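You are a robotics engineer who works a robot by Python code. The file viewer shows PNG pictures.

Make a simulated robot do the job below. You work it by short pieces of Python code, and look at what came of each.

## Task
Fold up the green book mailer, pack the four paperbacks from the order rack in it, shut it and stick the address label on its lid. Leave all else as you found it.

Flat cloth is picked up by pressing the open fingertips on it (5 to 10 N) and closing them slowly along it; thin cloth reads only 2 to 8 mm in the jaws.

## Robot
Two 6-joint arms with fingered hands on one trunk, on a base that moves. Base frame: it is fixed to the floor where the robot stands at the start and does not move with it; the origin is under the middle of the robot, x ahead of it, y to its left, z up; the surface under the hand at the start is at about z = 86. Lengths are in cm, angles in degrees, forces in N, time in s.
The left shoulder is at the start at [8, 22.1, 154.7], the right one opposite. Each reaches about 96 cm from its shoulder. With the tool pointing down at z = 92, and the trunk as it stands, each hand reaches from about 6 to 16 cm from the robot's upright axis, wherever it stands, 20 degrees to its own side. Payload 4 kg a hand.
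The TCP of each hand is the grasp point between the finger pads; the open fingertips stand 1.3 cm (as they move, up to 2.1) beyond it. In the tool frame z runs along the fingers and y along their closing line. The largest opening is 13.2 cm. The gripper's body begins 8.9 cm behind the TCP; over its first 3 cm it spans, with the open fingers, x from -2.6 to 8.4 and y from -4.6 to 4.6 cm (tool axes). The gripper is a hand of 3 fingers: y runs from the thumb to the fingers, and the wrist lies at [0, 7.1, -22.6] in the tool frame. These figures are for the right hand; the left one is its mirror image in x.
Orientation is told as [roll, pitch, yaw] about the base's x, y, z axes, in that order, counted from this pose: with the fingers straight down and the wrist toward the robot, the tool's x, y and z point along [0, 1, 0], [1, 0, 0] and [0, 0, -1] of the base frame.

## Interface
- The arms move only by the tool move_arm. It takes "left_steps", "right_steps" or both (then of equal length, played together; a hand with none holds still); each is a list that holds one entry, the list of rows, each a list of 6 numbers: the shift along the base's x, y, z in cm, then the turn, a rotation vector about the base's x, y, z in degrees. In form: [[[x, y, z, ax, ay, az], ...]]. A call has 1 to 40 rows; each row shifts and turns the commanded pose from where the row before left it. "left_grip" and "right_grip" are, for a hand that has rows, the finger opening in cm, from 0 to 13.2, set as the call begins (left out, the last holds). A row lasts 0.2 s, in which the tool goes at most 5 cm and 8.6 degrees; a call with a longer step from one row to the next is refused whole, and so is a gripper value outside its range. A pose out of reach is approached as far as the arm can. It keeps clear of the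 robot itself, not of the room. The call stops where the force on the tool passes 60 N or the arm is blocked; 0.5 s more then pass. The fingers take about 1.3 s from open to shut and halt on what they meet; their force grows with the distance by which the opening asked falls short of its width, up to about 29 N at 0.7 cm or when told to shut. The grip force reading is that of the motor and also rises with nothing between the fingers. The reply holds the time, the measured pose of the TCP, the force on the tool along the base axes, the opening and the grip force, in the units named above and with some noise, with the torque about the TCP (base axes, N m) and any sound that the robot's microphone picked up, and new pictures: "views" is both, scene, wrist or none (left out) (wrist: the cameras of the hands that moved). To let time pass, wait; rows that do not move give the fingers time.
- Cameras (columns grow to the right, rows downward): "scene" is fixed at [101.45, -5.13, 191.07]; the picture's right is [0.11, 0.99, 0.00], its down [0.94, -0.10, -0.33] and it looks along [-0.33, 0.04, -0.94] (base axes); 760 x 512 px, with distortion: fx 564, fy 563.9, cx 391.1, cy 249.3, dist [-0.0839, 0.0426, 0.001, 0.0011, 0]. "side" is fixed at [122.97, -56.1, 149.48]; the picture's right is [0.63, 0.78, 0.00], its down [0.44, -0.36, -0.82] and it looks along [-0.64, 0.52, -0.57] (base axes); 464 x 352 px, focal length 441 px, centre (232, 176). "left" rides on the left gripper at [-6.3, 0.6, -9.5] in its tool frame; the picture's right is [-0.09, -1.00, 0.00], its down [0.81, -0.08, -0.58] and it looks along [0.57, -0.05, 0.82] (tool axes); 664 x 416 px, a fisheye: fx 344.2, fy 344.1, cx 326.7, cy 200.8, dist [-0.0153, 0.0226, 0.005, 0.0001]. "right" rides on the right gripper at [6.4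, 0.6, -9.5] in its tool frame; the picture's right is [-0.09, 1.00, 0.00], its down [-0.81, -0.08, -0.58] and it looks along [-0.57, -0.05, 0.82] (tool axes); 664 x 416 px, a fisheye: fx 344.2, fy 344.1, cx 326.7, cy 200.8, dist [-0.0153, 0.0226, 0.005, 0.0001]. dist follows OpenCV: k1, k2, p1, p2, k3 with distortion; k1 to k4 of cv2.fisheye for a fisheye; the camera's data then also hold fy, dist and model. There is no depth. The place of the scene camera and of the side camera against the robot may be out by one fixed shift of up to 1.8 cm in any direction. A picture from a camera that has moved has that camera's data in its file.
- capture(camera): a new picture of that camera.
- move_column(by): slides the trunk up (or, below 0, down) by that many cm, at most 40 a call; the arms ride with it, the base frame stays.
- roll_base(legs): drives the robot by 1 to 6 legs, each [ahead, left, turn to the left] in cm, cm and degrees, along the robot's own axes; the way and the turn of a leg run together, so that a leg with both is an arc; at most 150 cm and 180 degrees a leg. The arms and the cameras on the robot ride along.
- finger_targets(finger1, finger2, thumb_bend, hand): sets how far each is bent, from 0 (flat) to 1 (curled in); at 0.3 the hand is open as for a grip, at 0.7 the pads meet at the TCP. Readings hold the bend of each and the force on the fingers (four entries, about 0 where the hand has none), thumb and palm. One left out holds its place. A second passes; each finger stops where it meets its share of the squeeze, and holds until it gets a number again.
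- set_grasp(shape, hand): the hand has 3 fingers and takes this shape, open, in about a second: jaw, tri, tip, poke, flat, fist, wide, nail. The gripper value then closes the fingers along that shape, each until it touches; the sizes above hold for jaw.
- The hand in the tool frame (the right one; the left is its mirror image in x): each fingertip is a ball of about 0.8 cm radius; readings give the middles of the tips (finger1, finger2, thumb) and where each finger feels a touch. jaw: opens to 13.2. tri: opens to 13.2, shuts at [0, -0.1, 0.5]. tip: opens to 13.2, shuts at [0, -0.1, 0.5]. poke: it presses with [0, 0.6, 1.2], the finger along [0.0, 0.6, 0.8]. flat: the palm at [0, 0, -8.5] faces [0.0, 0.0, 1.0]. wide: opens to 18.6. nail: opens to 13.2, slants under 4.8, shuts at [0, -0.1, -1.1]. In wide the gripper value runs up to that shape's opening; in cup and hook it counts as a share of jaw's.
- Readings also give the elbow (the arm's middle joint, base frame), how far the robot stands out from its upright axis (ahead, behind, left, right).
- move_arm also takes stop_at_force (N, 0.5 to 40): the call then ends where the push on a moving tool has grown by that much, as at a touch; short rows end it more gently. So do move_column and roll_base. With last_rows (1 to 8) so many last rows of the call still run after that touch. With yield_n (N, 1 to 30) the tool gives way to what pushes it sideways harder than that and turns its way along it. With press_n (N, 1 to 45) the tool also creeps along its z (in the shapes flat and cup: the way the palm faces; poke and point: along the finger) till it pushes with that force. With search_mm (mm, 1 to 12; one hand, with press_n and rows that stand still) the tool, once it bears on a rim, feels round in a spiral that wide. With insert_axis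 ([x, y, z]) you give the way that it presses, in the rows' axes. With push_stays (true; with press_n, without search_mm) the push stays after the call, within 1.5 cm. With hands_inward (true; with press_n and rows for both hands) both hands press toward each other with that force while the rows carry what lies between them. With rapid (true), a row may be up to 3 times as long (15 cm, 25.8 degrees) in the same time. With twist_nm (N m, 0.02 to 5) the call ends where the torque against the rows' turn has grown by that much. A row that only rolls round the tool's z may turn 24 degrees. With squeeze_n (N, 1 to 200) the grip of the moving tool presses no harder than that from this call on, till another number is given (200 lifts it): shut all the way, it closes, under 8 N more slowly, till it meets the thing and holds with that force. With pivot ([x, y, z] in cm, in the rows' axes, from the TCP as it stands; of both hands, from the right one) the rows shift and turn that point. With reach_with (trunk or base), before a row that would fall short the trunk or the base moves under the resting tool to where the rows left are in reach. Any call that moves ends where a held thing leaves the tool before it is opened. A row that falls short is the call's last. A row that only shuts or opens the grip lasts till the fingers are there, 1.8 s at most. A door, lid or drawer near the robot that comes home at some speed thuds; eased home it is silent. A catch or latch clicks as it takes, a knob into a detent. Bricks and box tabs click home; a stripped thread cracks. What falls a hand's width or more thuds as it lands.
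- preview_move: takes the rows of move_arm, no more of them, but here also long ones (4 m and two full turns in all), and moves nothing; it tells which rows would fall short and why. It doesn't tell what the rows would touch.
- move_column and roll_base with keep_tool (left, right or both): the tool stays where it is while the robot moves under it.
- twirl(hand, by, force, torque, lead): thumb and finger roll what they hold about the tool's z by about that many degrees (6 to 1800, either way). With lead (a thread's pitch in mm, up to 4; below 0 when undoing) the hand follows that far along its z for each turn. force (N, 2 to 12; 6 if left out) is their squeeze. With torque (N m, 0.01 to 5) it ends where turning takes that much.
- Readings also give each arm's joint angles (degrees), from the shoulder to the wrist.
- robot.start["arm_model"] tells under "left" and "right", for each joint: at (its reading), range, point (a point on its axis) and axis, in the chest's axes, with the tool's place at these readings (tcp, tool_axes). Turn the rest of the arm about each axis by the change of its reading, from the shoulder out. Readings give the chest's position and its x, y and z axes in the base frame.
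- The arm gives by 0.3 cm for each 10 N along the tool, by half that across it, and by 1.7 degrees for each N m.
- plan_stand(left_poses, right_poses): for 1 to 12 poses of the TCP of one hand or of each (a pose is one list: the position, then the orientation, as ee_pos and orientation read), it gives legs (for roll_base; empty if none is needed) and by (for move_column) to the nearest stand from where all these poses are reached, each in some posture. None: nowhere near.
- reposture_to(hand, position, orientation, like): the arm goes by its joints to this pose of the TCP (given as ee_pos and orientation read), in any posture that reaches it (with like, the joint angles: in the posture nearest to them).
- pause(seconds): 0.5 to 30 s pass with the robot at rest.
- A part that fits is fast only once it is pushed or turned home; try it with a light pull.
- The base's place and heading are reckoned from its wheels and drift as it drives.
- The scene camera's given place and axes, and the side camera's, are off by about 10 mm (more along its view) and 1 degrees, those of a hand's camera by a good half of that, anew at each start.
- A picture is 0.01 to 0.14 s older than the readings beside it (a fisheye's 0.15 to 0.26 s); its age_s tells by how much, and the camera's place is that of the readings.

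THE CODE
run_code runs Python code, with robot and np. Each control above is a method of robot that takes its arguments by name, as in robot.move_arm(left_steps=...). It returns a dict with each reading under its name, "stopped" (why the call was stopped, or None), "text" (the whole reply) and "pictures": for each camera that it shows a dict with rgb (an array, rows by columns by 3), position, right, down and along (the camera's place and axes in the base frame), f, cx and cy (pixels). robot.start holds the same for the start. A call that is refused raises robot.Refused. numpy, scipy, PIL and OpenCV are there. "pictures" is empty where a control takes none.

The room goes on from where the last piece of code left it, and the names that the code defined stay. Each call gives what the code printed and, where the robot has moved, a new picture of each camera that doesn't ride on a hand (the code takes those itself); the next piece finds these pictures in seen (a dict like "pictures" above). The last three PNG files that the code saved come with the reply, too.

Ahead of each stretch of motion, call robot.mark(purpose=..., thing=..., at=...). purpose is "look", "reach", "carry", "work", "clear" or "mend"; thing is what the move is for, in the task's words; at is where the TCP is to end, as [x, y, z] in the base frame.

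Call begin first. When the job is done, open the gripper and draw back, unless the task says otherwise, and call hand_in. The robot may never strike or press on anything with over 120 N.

Request:
begin()

```text
The code runs in /workdir/runs/start0.
clock: 0.0
left_ee_pos: [72.78, 21.97, 101.77]
left_orientation: [0.0, -28.6, 0.0]
left_contact_force: [-0.1, -0.1, -0.8]
left_wrist_torque: [0.03, 0.01, -0.01]
left_width: 13.19
left_finger_force: 0.1
left_shape: jaw
left_bend: [0.3, 0.3, 0.3]
left_finger forces: [0.0, 0.0, 0.0, 0.1, 0.0, 0.1]
left_fingertips: [[-1.17, 7.45, 0.47], [1.13, 7.35, 0.49], [0.03, -7.51, 0.4]]
left_joint angles: [0.0, 36.7, 0.0, 56.7, 0.0, -104.5, 0.0]
left_elbow: [33.47, 22.15, 126.89]
right_ee_pos: [64.6, -21.84, 98.48]
right_orientation: [-0.1, 0.1, -0.1]
right_contact_force: [-0.1, 0.3, -0.1]
right_wrist_torque: [0.03, 0.0, 0.05]
right_width: 13.21
right_finger_force: 0.2
right_shape: jaw
right_bend: [0.3, 0.3, 0.3]
right_finger forces: [0.0, 0.0, 0.1, 0.0, 0.0, 0.0]
right_fingertips: [[1.2, 7.41, 0.54], [-1.27, 7.42, 0.46], [-0.02, -7.47, 0.45]]
right_joint angles: [-0.2, 49.4, 0.0, 26.7, 0.2, -116.0, 0.3]
right_elbow: [38.81, -21.93, 133.13]
trunk travel left (down, up): [-80.0, 4.0]
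robot x, y, heading: [0.13, -0.07, -0.1]
stands out: [80.7, 29.0, 29.3, 29.3]
chest position: [0.65, 0.1, 154.72]
chest axes: [[1.0, 0.0, -0.0038], [0.0, 1.0, 0.0], [0.0038, 0.0, 1.0]]
at 0 s; pictures: scene, side
```

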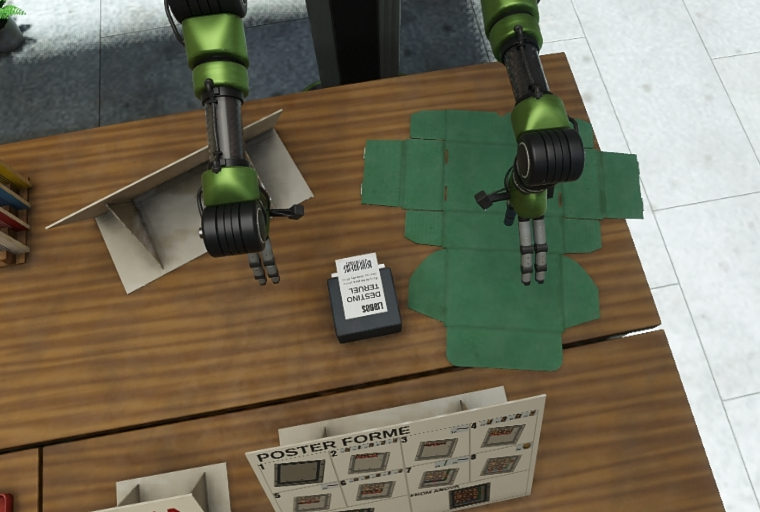

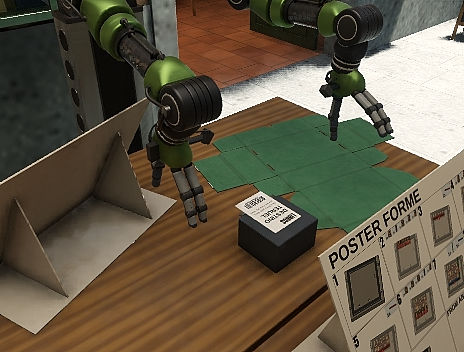

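```python
import numpy as np, cv2
from PIL import Image
print(robot.start.keys())
print(robot.start['text'][:300])
print(robot.start['arm_model'])
P={}
for c in ['scene','side','left','right']:
    r=robot.capture(camera=c)
    print(r.keys())
    p=r['pictures'][c]; P[c]=p
    print(c,{k:v for k,v in p.items() if k!='rgb'})
    Image.fromarray(p['rgb']).save(f'{c}0.png')
import os; print(os.getcwd(), os.listdir('.'))
```

```text
dict_keys(['stopped', 'text', 'clock', 'left_ee_pos', 'left_orientation', 'left_contact_force', 'left_wrist_torque', 'left_width', 'left_finger_force', 'left_shape', 'left_bend', 'left_finger forces', 'left_fingertips', 'left_joint angles', 'left_elbow', 'right_ee_pos', 'right_orientation', 'right_contact_force', 'right_wrist_torque', 'right_width', 'right_finger_force', 'right_shape', 'right_bend', 'right_finger forces', 'right_fingertips', 'right_joint angles', 'right_elbow', 'trunk travel left (down, up)', 'robot x, y, heading', 'stands out', 'chest position', 'chest axes', 'pictures', 'arm_model'])
clock: 0.0
left_ee_pos: [72.78, 21.97, 101.77]
left_orientation: [0.0, -28.6, 0.0]
left_contact_force: [-0.1, -0.1, -0.8]
left_wrist_torque: [0.03, 0.01, -0.01]
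left_width: 13.19
left_finger_force: 0.1
left_shape: jaw
left_bend: [0.3, 0.3, 0.3]
left_finger forces: [0.0, 0.0, 0.0, 0.1, 0.0, 0.1]
left
{'left': {'at': [0.0, 36.66, 0.0, 56.67, 0.0, -104.53, 0.0], 'range': [[-107.0, 107.0], [-66.0, 124.0], [0.0, 0.0], [2.0, 147.0], [-164.0, 164.0], [-115.0, 115.0], [-172.0, 172.0]], 'point': [[7.37, 22.08, 10.4], [7.41, 22.08, 0.04], [14.16, 22.08, -8.96], [32.95, 22.08, -27.67], [44.11, 22.08, -30.78], [67.32, 22.08, -29.34], [65.99, 22.08, -36.21]], 'axis': [[-0.0038, 0.0, 1.0], [0.0, -1.0, 0.0], [0.0, 0.0, 0.0], [0.0, -1.0, 0.0], [-0.9981, 0.0, -0.062], [0.0, -1.0, -0.0001], [0.1904, -0.0001, 0.9817]], 'slides': [False, False, False, False, False, False, False], 'tcp': [72.08, 22.08, -52.5], 'tool_axes': [[0.0, 1.0, 0.0001], [0.8744, -0.0001, 0.4851], [0.4851, 0.0, -0.8744]]}, 'right': {'at': [-0.24, 49.42, 0.0, 26.74, 0.17, -116.03, 0.26], 'range': [[-107.0, 107.0], [-66.0, 124.0], [0.0, 0.0], [2.0, 147.0], [-164.0, 164.0], [-115.0, 115.0], [-172.0, 172.0]], 'point': [[7.37, -22.08, 10.4], [7.41, -22.08, 0.04], [15.98, -22.05, -7.24], [38.44, -21.95, -21.35], [48.18, -21.91, -27.61], [70.79, -21.82, -33.09], [66.32, -21.82, -38.48]], 'axis': [[0.0038, 0.0, -1.0], [0.0042, -1.0, 0.0], [0.0, 0.0, 0.0], [0.0042, -1.0, 0.0], [0.9719, 0.0041, -0.2355], [0.0035, -1.0, -0.0028], [-0.6381, -0.0001, -0.7699]], 'slides': [False, False, False, False, False, False, False], 'tcp': [63.85, -21.82, -55.7], 'tool_axes': [[0.0, 1.0, -0.0001], [1.0, 0.0, 0.0061], [0.0061, -0.0001, -1.0]]}}
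dict_keys(['stopped', 'text', 'taken', 'pictures'])
scene {'position': array([101.45,  -5.13, 191.07]), 'right': array([0.1091, 0.994 , 0.    ]), 'down': array([ 0.9391, -0.1031, -0.3278]), 'along': array([-0.3258,  0.0358, -0.9447]), 'f': 564.0, 'cx': 391.1, 'cy': 249.3, 'fy': 563.9, 'dist': array([-0.0839,  0.0426,  0.001 ,  0.0011,  0.    ]), 'model': 'radial', 'age_s': 0.071}
dict_keys(['stopped', 'text', 'taken', 'pictures'])
side {'position': array([122.97, -56.1 , 149.48]), 'right': array([0.629 , 0.7774, 0.    ]), 'down': array([ 0.442 , -0.3576, -0.8227]), 'along': array([-0.6396,  0.5175, -0.5685]), 'f': 440.6, 'cx': 232.0, 'cy': 176.0, 'age_s': 0.103}
dict_keys(['stopped', 'text', 'taken', 'pictures'])
left {'position': array([ 68.84,  15.71, 110.38]), 'right': array([-0.8745, -0.0923, -0.4761]), 'down': array([-0.3412,  0.8148,  0.4688]), 'along': array([ 0.3446,  0.5724, -0.7441]), 'f': 344.2, 'cx': 326.7, 'cy': 200.8, 'fy': 344.1, 'dist': array([-0.0153,  0.0226,  0.005 ,  0.0001]), 'model': 'fisheye', 'age_s': 0.183}
dict_keys(['stopped', 'text', 'taken', 'pictures'])
right {'position': array([ 65.28, -15.35, 108.08]), 'right': array([ 0.9958, -0.0913, -0.0019]), 'down': array([-0.0736, -0.8148,  0.5751]), 'along': array([-0.0541, -0.5726, -0.818 ]), 'f': 344.2, 'cx': 326.7, 'cy': 200.8, 'fy': 344.1, 'dist': array([-0.0153,  0.0226,  0.005 ,  0.0001]), 'model': 'fisheye', 'age_s': 0.168}
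/workdir/runs/start0 ['now.json', '.link', 'left0.png', '.new', '.mark', 'side0.png', '.shown', 'right0.png', 'scene0.png', 'printed.txt', 'pics']
at 0 s; pictures: side0.png, left0.png, right0.png
```

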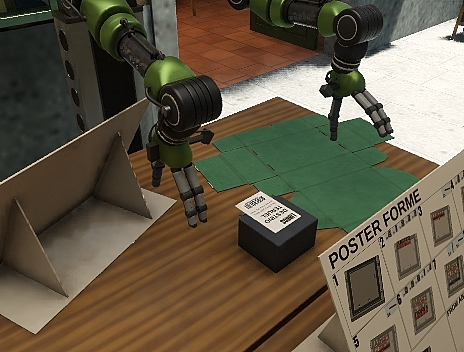

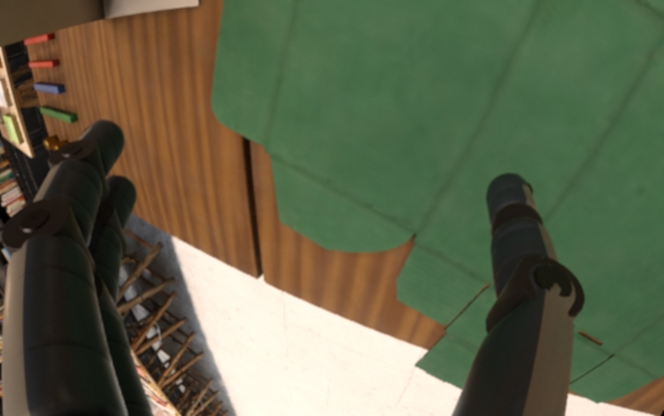

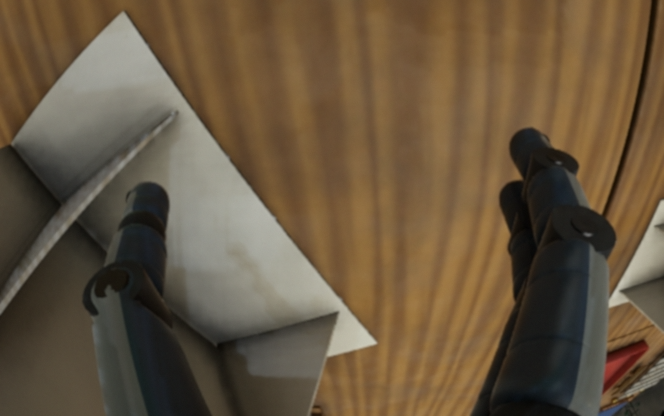

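```python
def grab(c,n=6):
    ims=[]
    for i in range(n):
        p=robot.capture(camera=c)['pictures'][c]; ims.append(p['rgb'].astype(np.float32))
    p=dict(p); p['rgb']=np.clip(np.mean(ims,0),0,255).astype(np.uint8); return p
def crop(p,box,s,name):
    im=Image.fromarray(p['rgb'] if isinstance(p,dict) else p).crop(box); im=im.resize((int(im.width*s),int(im.height*s)),Image.LANCZOS); im.save(name)
S0=grab('scene'); D0=grab('side')
crop(S0,(235,380,560,512),4.5,'a.png')
crop(D0,(305,150,464,352),5,'b.png')
crop(S0,(340,90,670,390),4,'c.png')
```

```text
at 0 s; pictures: a.png, b.png, c.png
```

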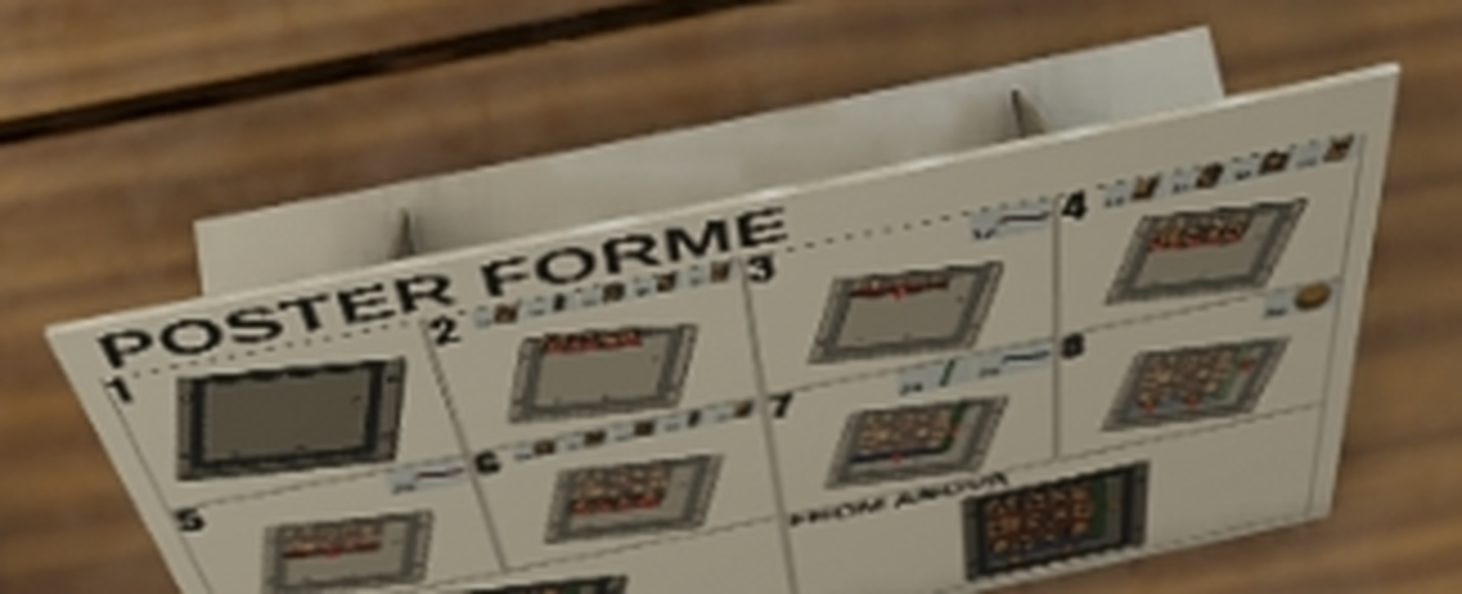

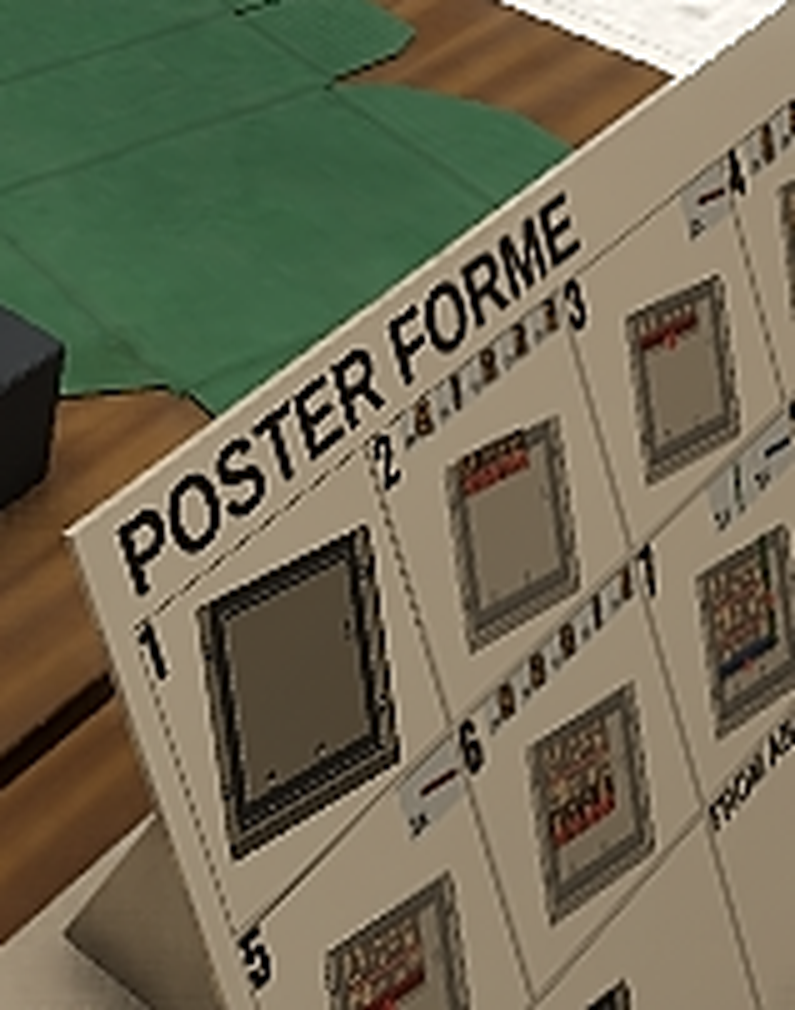

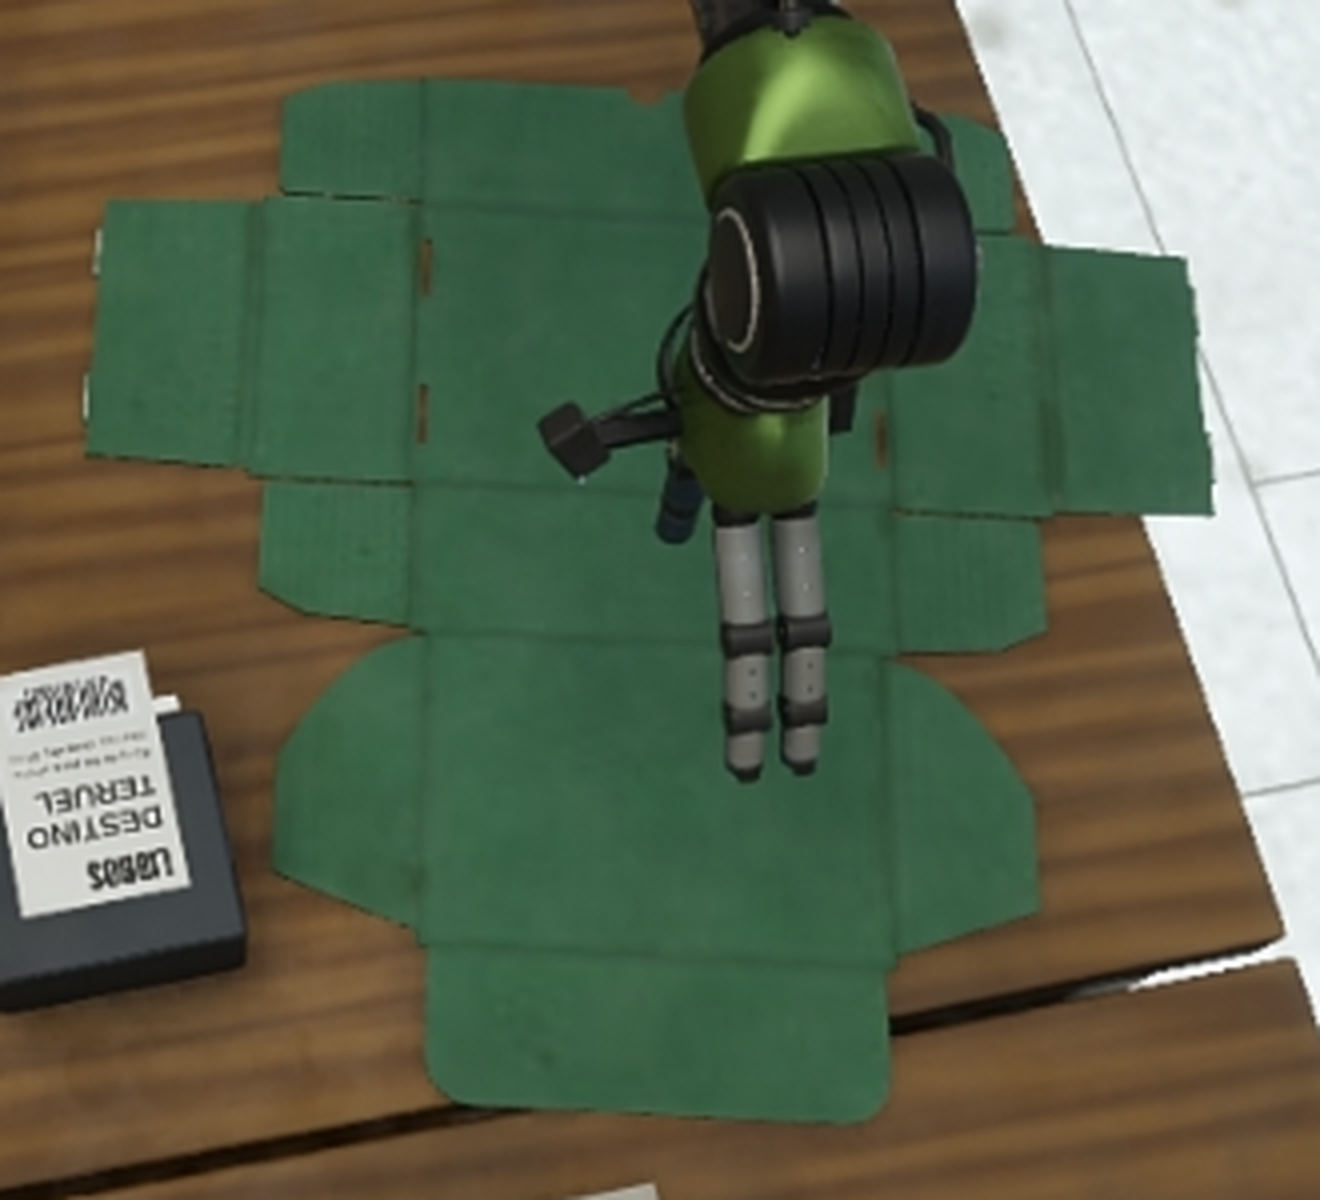

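```python
def proj(p,X):
    X=np.atleast_2d(np.array(X,float))-np.array(p['position'])
    R=np.array([p['right'],p['down'],p['along']]); c=X@R.T
    f=p['f']; fy=p.get('fy',f); m=p.get('model')
    if m=='fisheye':
        r=np.hypot(c[:,0],c[:,1]); th=np.arctan2(r,c[:,2]); k=p['dist']
        td=th*(1+k[0]*th**2+k[1]*th**4+k[2]*th**6+k[3]*th**8)
        s=td/np.maximum(r,1e-9); x=c[:,0]*s; y=c[:,1]*s
    else:
        x=c[:,0]/c[:,2]; y=c[:,1]/c[:,2]
        if m=='radial':
            k1,k2,p1,p2,k3=p['dist']; r2=x*x+y*y; g=1+k1*r2+k2*r2**2+k3*r2**3
            x,y=x*g+2*p1*x*y+p2*(r2+2*x*x), y*g+p1*(r2+2*y*y)+2*p2*x*y
    return np.stack([f*x+p['cx'],fy*y+p['cy']],1)
def ray(p,uv):
    uv=np.atleast_2d(np.array(uv,float)); f=p['f']; fy=p.get('fy',f); m=p.get('model')
    K=np.array([[f,0,p['cx']],[0,fy,p['cy']],[0,0,1.]])
    if m=='fisheye':
        x=(uv[:,0]-p['cx'])/f; y=(uv[:,1]-p['cy'])/fy; td=np.hypot(x,y); th=td.copy(); k=p['dist']
        for i in range(30): th=td/(1+k[0]*th**2+k[1]*th**4+k[2]*th**6+k[3]*th**8)
        s=np.sin(th)/np.maximum(td,1e-9); c=np.stack([x*s,y*s,np.cos(th)],1)
    else:
        if m=='radial': n=cv2.undistortPoints(uv.reshape(-1,1,2),K,np.array(p['dist'],float)).reshape(-1,2)
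        else: n=np.stack([(uv[:,0]-p['cx'])/f,(uv[:,1]-p['cy'])/fy],1)
        c=np.c_[n,np.ones(len(n))]
    R=np.array([p['right'],p['down'],p['along']]); d=c@R
    return d/np.linalg.norm(d,axis=1,keepdims=True)
def hit(p,uv,z):
    d=ray(p,uv); o=np.array(p['position']); return o+d*((z-o[2])/d[:,2])[:,None]
def tri(obs):
    A=np.zeros((3,3)); b=np.zeros(3)
    for p,uv in obs:
        d=ray(p,uv)[0]; M=np.eye(3)-np.outer(d,d); A+=M; b+=M@np.array(p['position'])
    X=np.linalg.solve(A,b)
    return X,[np.round(proj(p,X)[0]-uv,1) for p,uv in obs]
def ortho(p,xr,yr,z,s,name=None,grid=5):
    # picture: up = +x, left = +y
    xs=np.arange(xr[1],xr[0],-1/s); ys=np.arange(yr[1],yr[0],-1/s)
    Y,X=np.meshgrid(ys,xs); uv=proj(p,np.c_[X.ravel(),Y.ravel(),np.full(X.size,z)]).astype(np.float32)
    im=cv2.remap(p['rgb'],uv[:,0].reshape(X.shape),uv[:,1].reshape(X.shape),cv2.INTER_CUBIC)
    im=np.ascontiguousarray(im)
    if grid:
        for x in range(int(np.ceil(xr[0]/grid))*grid,int(xr[1])+1,grid):
            v=int(round((xr[1]-x)*s)); cv2.putText(im,str(x),(2,v+4),0,0.45,(255,255,0),1)
            for y in range(int(np.ceil(yr[0]/grid))*grid,int(yr[1])+1,grid):
                u=int(round((yr[1]-y)*s)); cv2.drawMarker(im,(u,v),(255,255,0),cv2.MARKER_CROSS,5,1)
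        for y in range(int(np.ceil(yr[0]/grid))*grid,int(yr[1])+1,grid):
            cv2.putText(im,str(y),(int(round((yr[1]-y)*s))-8,12),0,0.45,(255,255,0),1)
    if name: Image.fromarray(im).save(name)
    return im
ortho(S0,(30,100),(-20,55),86,16,'a.png')
ortho(D0,(30,100),(-20,55),86,16,'b.png')
ortho(S0,(10,125),(-95,70),86,8,'c.png',10)
```

```text
at 0 s; pictures: a.png, b.png, c.png
```

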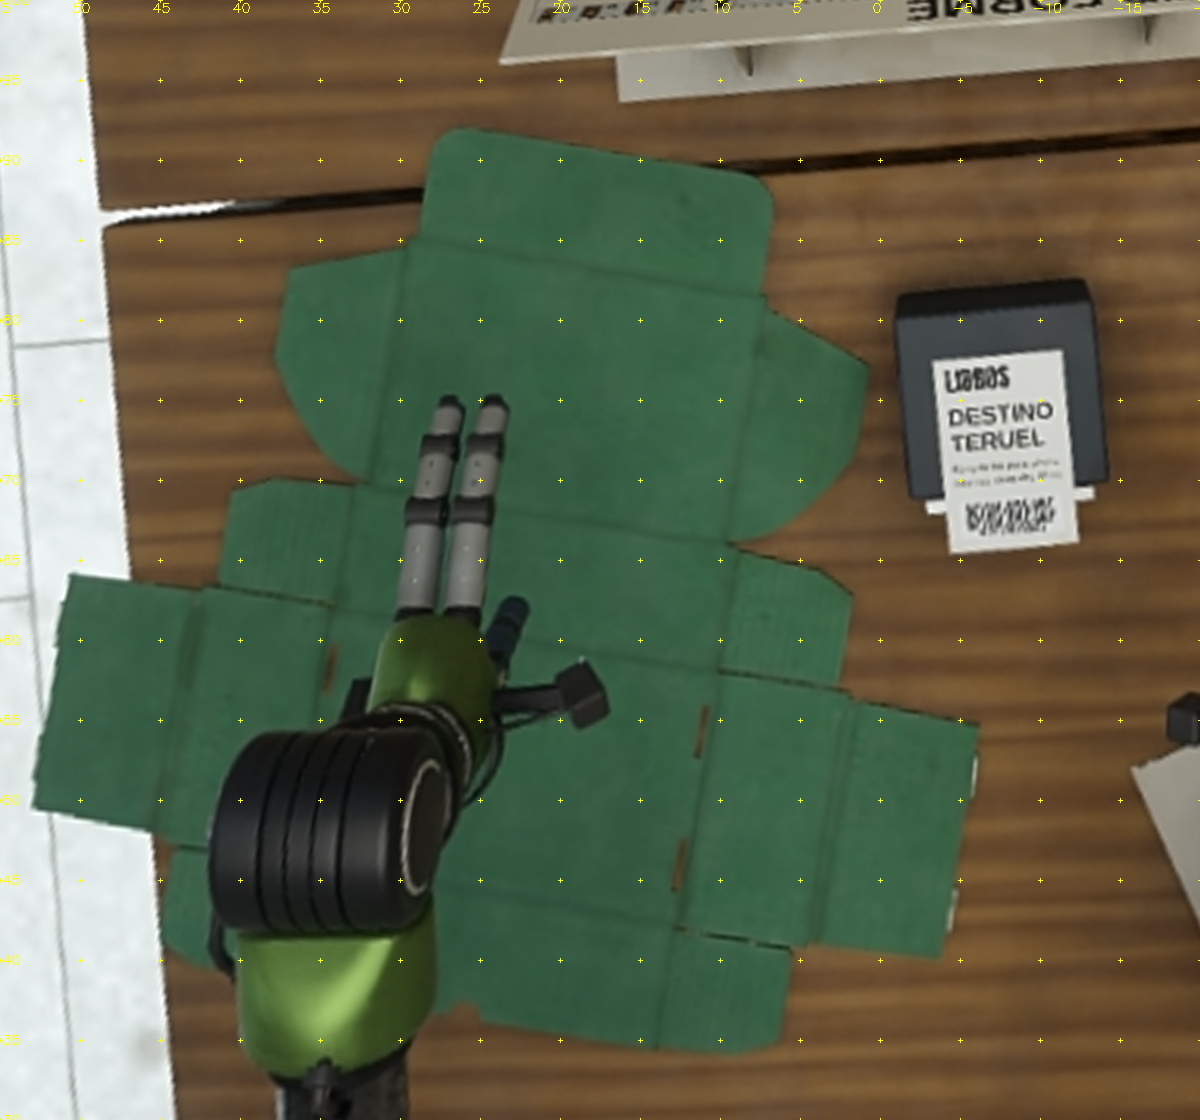

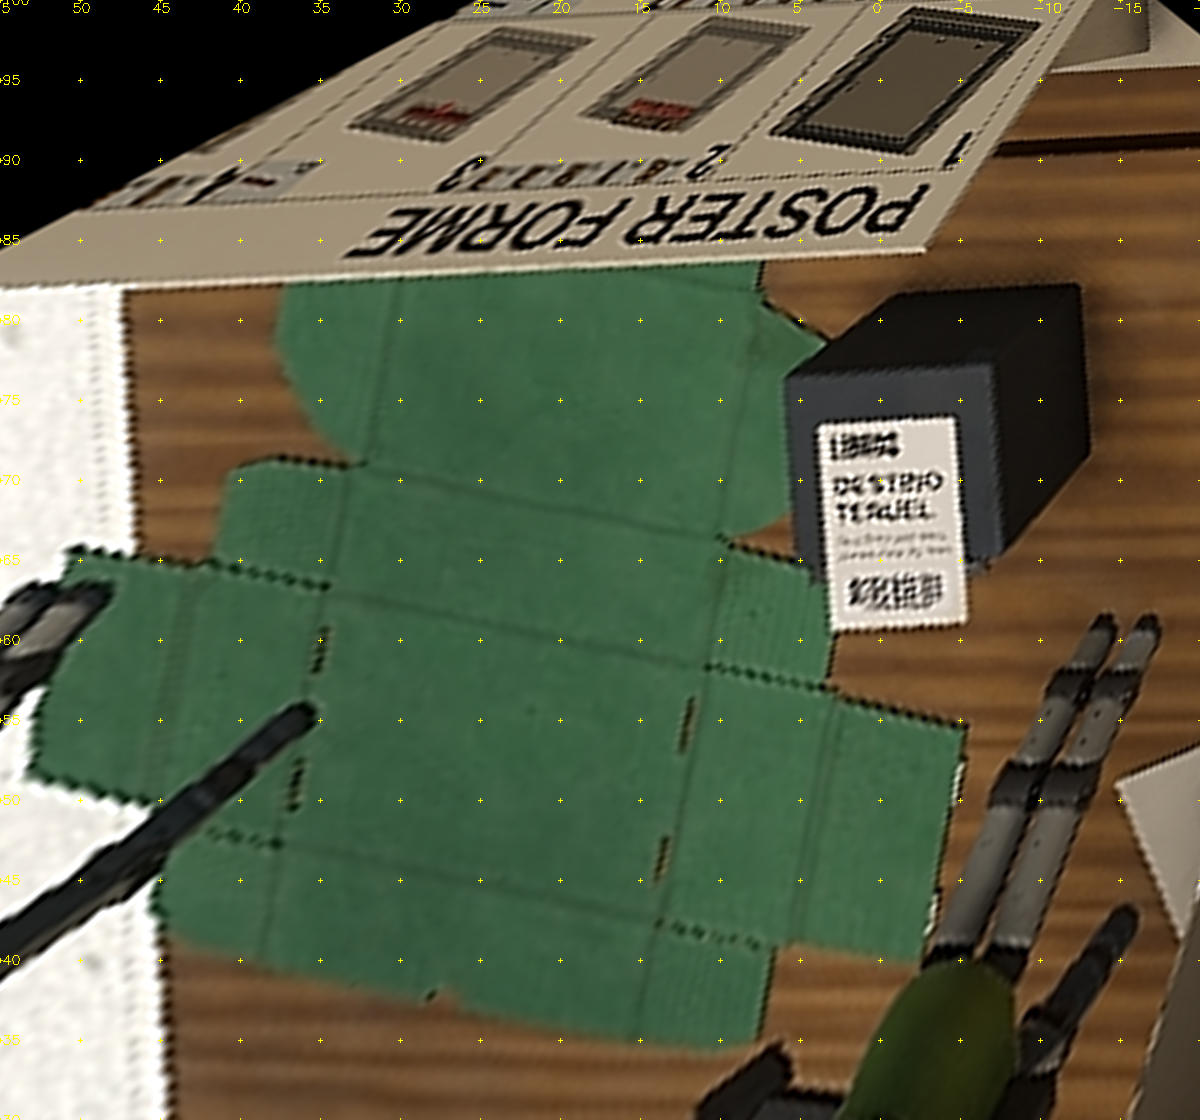

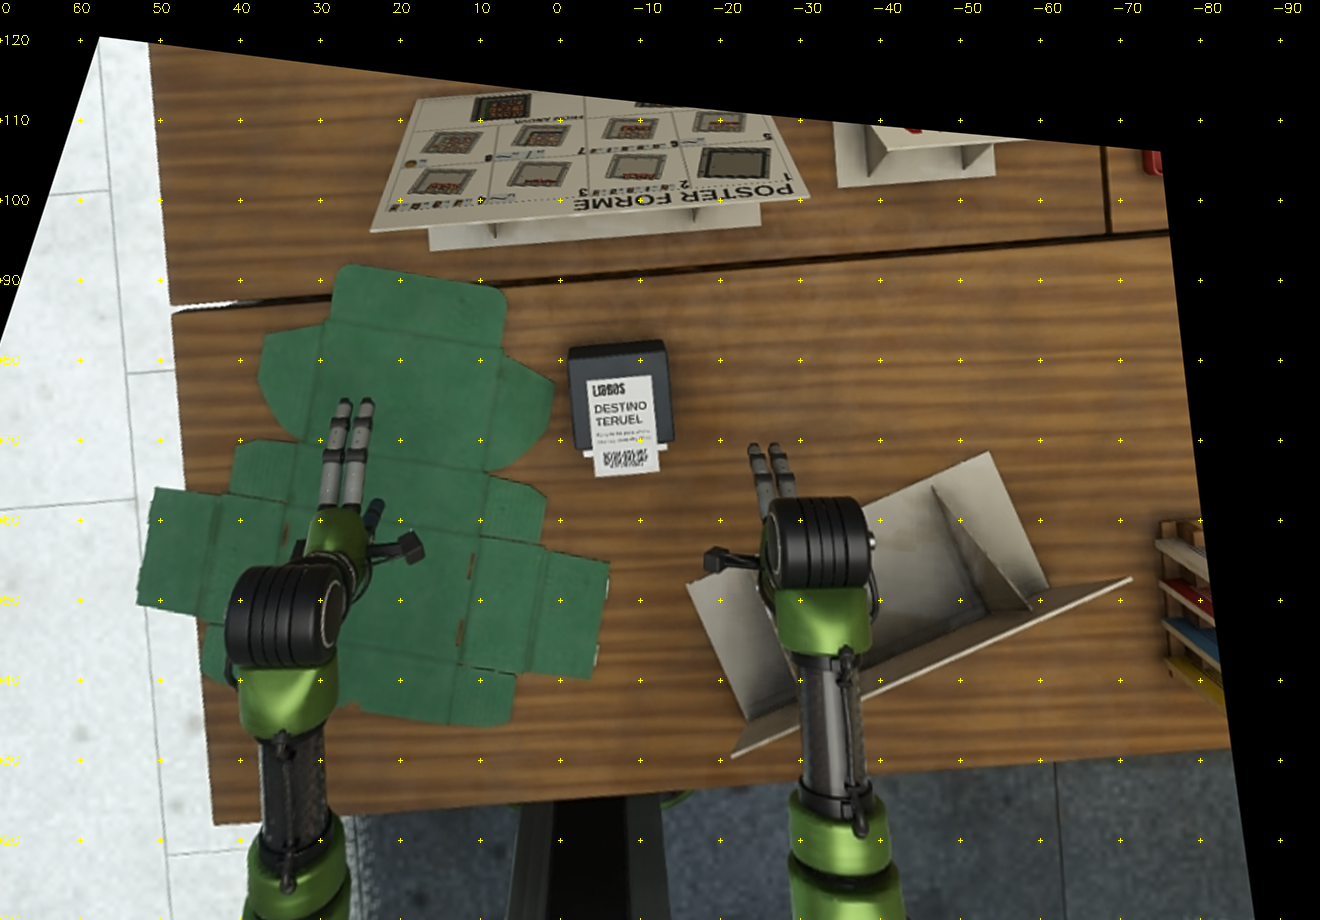

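```python
L0=grab('left'); R0=grab('right')
def gcrop(p,box,s,name,step=10,pts=None,lines=None):
    a=p['rgb'][box[1]:box[3],box[0]:box[2]]
    im=cv2.resize(a,None,fx=s,fy=s,interpolation=cv2.INTER_CUBIC); im=np.ascontiguousarray(im)
    T=lambda uv:(int(round((uv[0]-box[0]+0.5)*s-0.5)),int(round((uv[1]-box[1]+0.5)*s-0.5)))
    if step:
        for u in range((box[0]//step+1)*step,box[2],step):
            x=T((u,0))[0]; cv2.line(im,(x,0),(x,6),(255,255,0),1); cv2.putText(im,str(u),(x-12,18),0,0.4,(255,255,0),1)
        for v in range((box[1]//step+1)*step,box[3],step):
            y=T((0,v))[1]; cv2.line(im,(0,y),(6,y),(255,255,0),1); cv2.putText(im,str(v),(8,y+4),0,0.4,(255,255,0),1)
    if pts is not None:
        for q in proj(p,pts): cv2.drawMarker(im,T(q),(255,0,0),cv2.MARKER_CROSS,9,1)
    if lines is not None:
        for l in lines:
            l=np.array(l,float); pp=np.concatenate([np.linspace(l[i],l[i+1],8) for i in range(len(l)-1)])
            q=proj(p,pp)
            if np.abs(q).max()<5000: cv2.polylines(im,[np.array([T(x) for x in q],np.int32)],False,(255,0,255),1,cv2.LINE_AA)
    Image.fromarray(im).save(name)
gcrop(D0,(185,100,425,240),6,'a.png')
gcrop(L0,(200,0,664,416),3,'b.png',20)
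gcrop(S0,(0,130,130,300),6,'c.png')
```

```text
at 0 s; pictures: a.png, b.png, c.png
```

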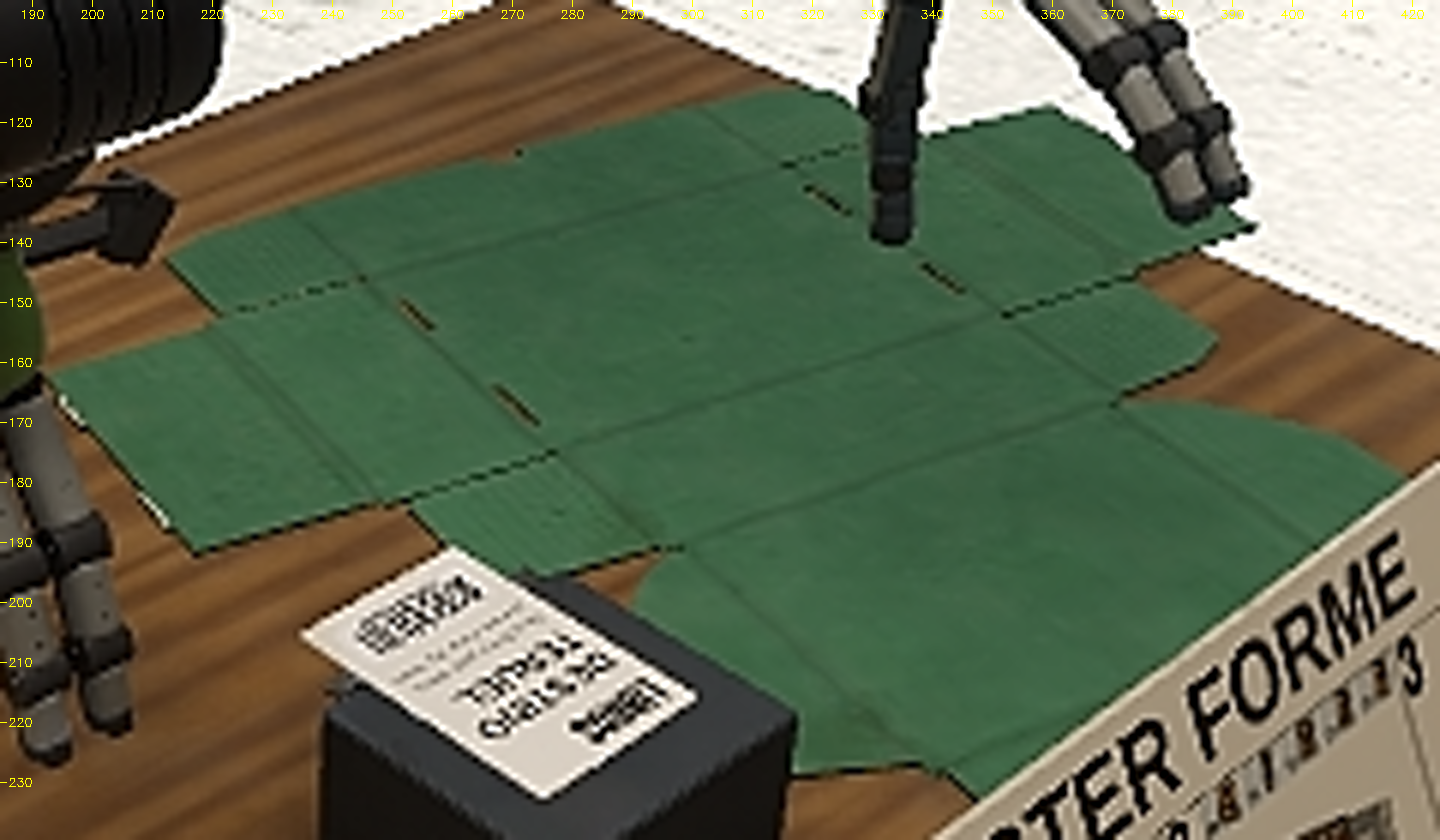

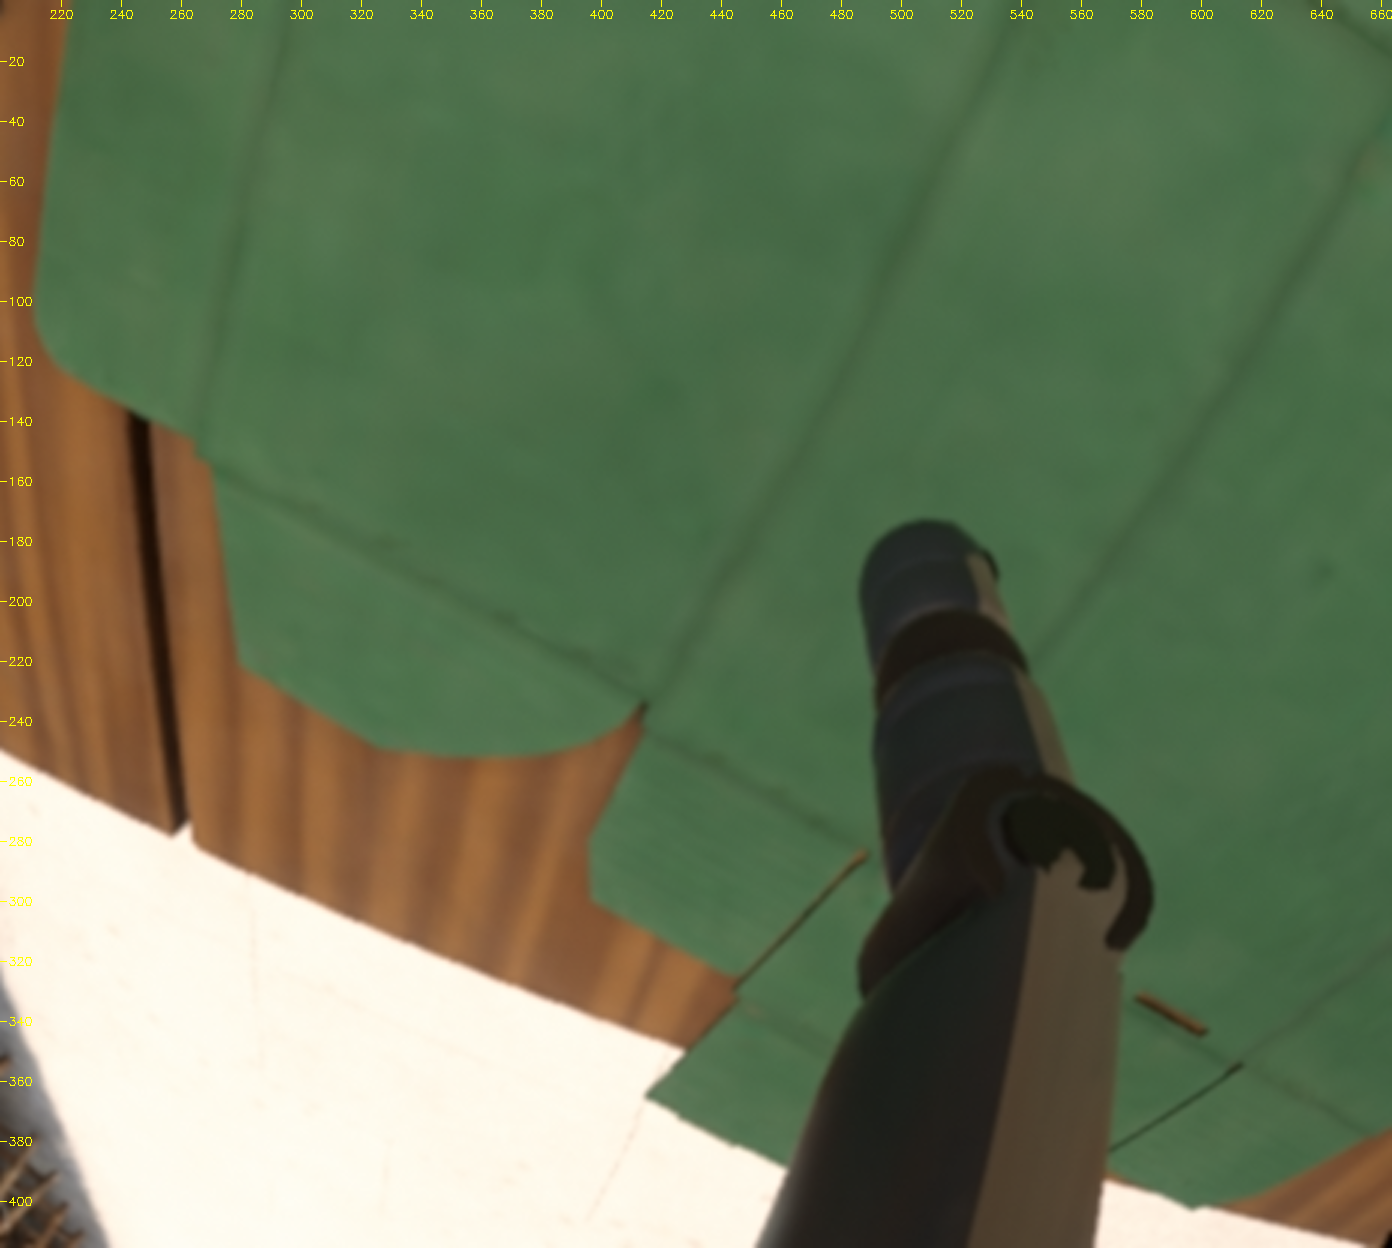

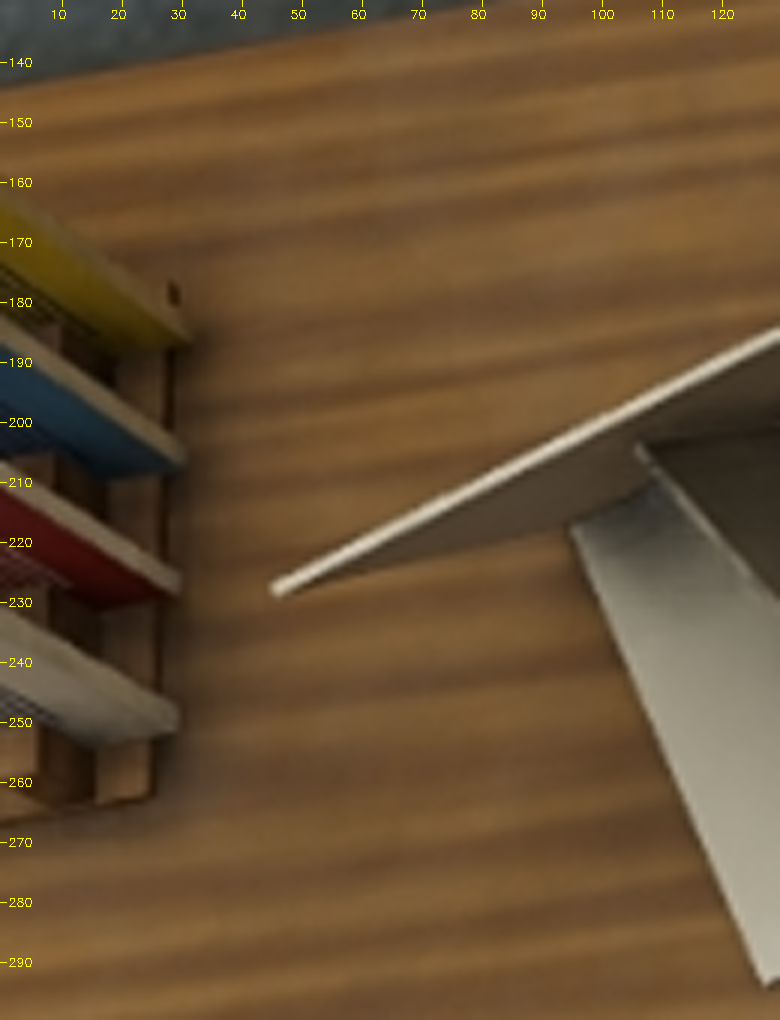

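```python
from scipy.spatial.transform import Rotation as Rot
from scipy.optimize import least_squares
T0=np.array([[0,1,0],[1,0,0],[0,0,-1.]]).T   # columns: tool axes in base
def o2R(o): return Rot.from_euler('xyz',o,degrees=True).as_matrix()@T0
def R2o(R): return Rot.from_matrix(R@T0.T).as_euler('xyz',degrees=True)
def pose(r,h): return np.array(r[h+'_ee_pos'],float),o2R(r[h+'_orientation'])
def tips(r,h):
    p,R=pose(r,h); return p+np.array(r[h+'_fingertips'])@R.T
st=robot.start
print(tips(st,'left'),tips(st,'right'))
gcrop(S0,(195,150,320,300),7,'a.png',pts=tips(st,'right'))
gcrop(S0,(465,120,590,300),7,'b.png',pts=tips(st,'left'))
gcrop(D0,(130,0,410,240),5,'c.png',pts=np.r_[tips(st,'left'),tips(st,'right')])
```

```text
[[ 79.54595834  20.8        104.92360234]
 [ 79.46773388  23.1        104.8581735 ]
 [ 66.3778246   22.          97.82383096]] [[ 72.01112404 -20.65387734  97.92497437]
 [ 72.01696045 -23.1237479   98.00926763]
 [ 57.12920114 -21.84774638  98.04307388]]
at 0 s; pictures: a.png, b.png, c.png
```

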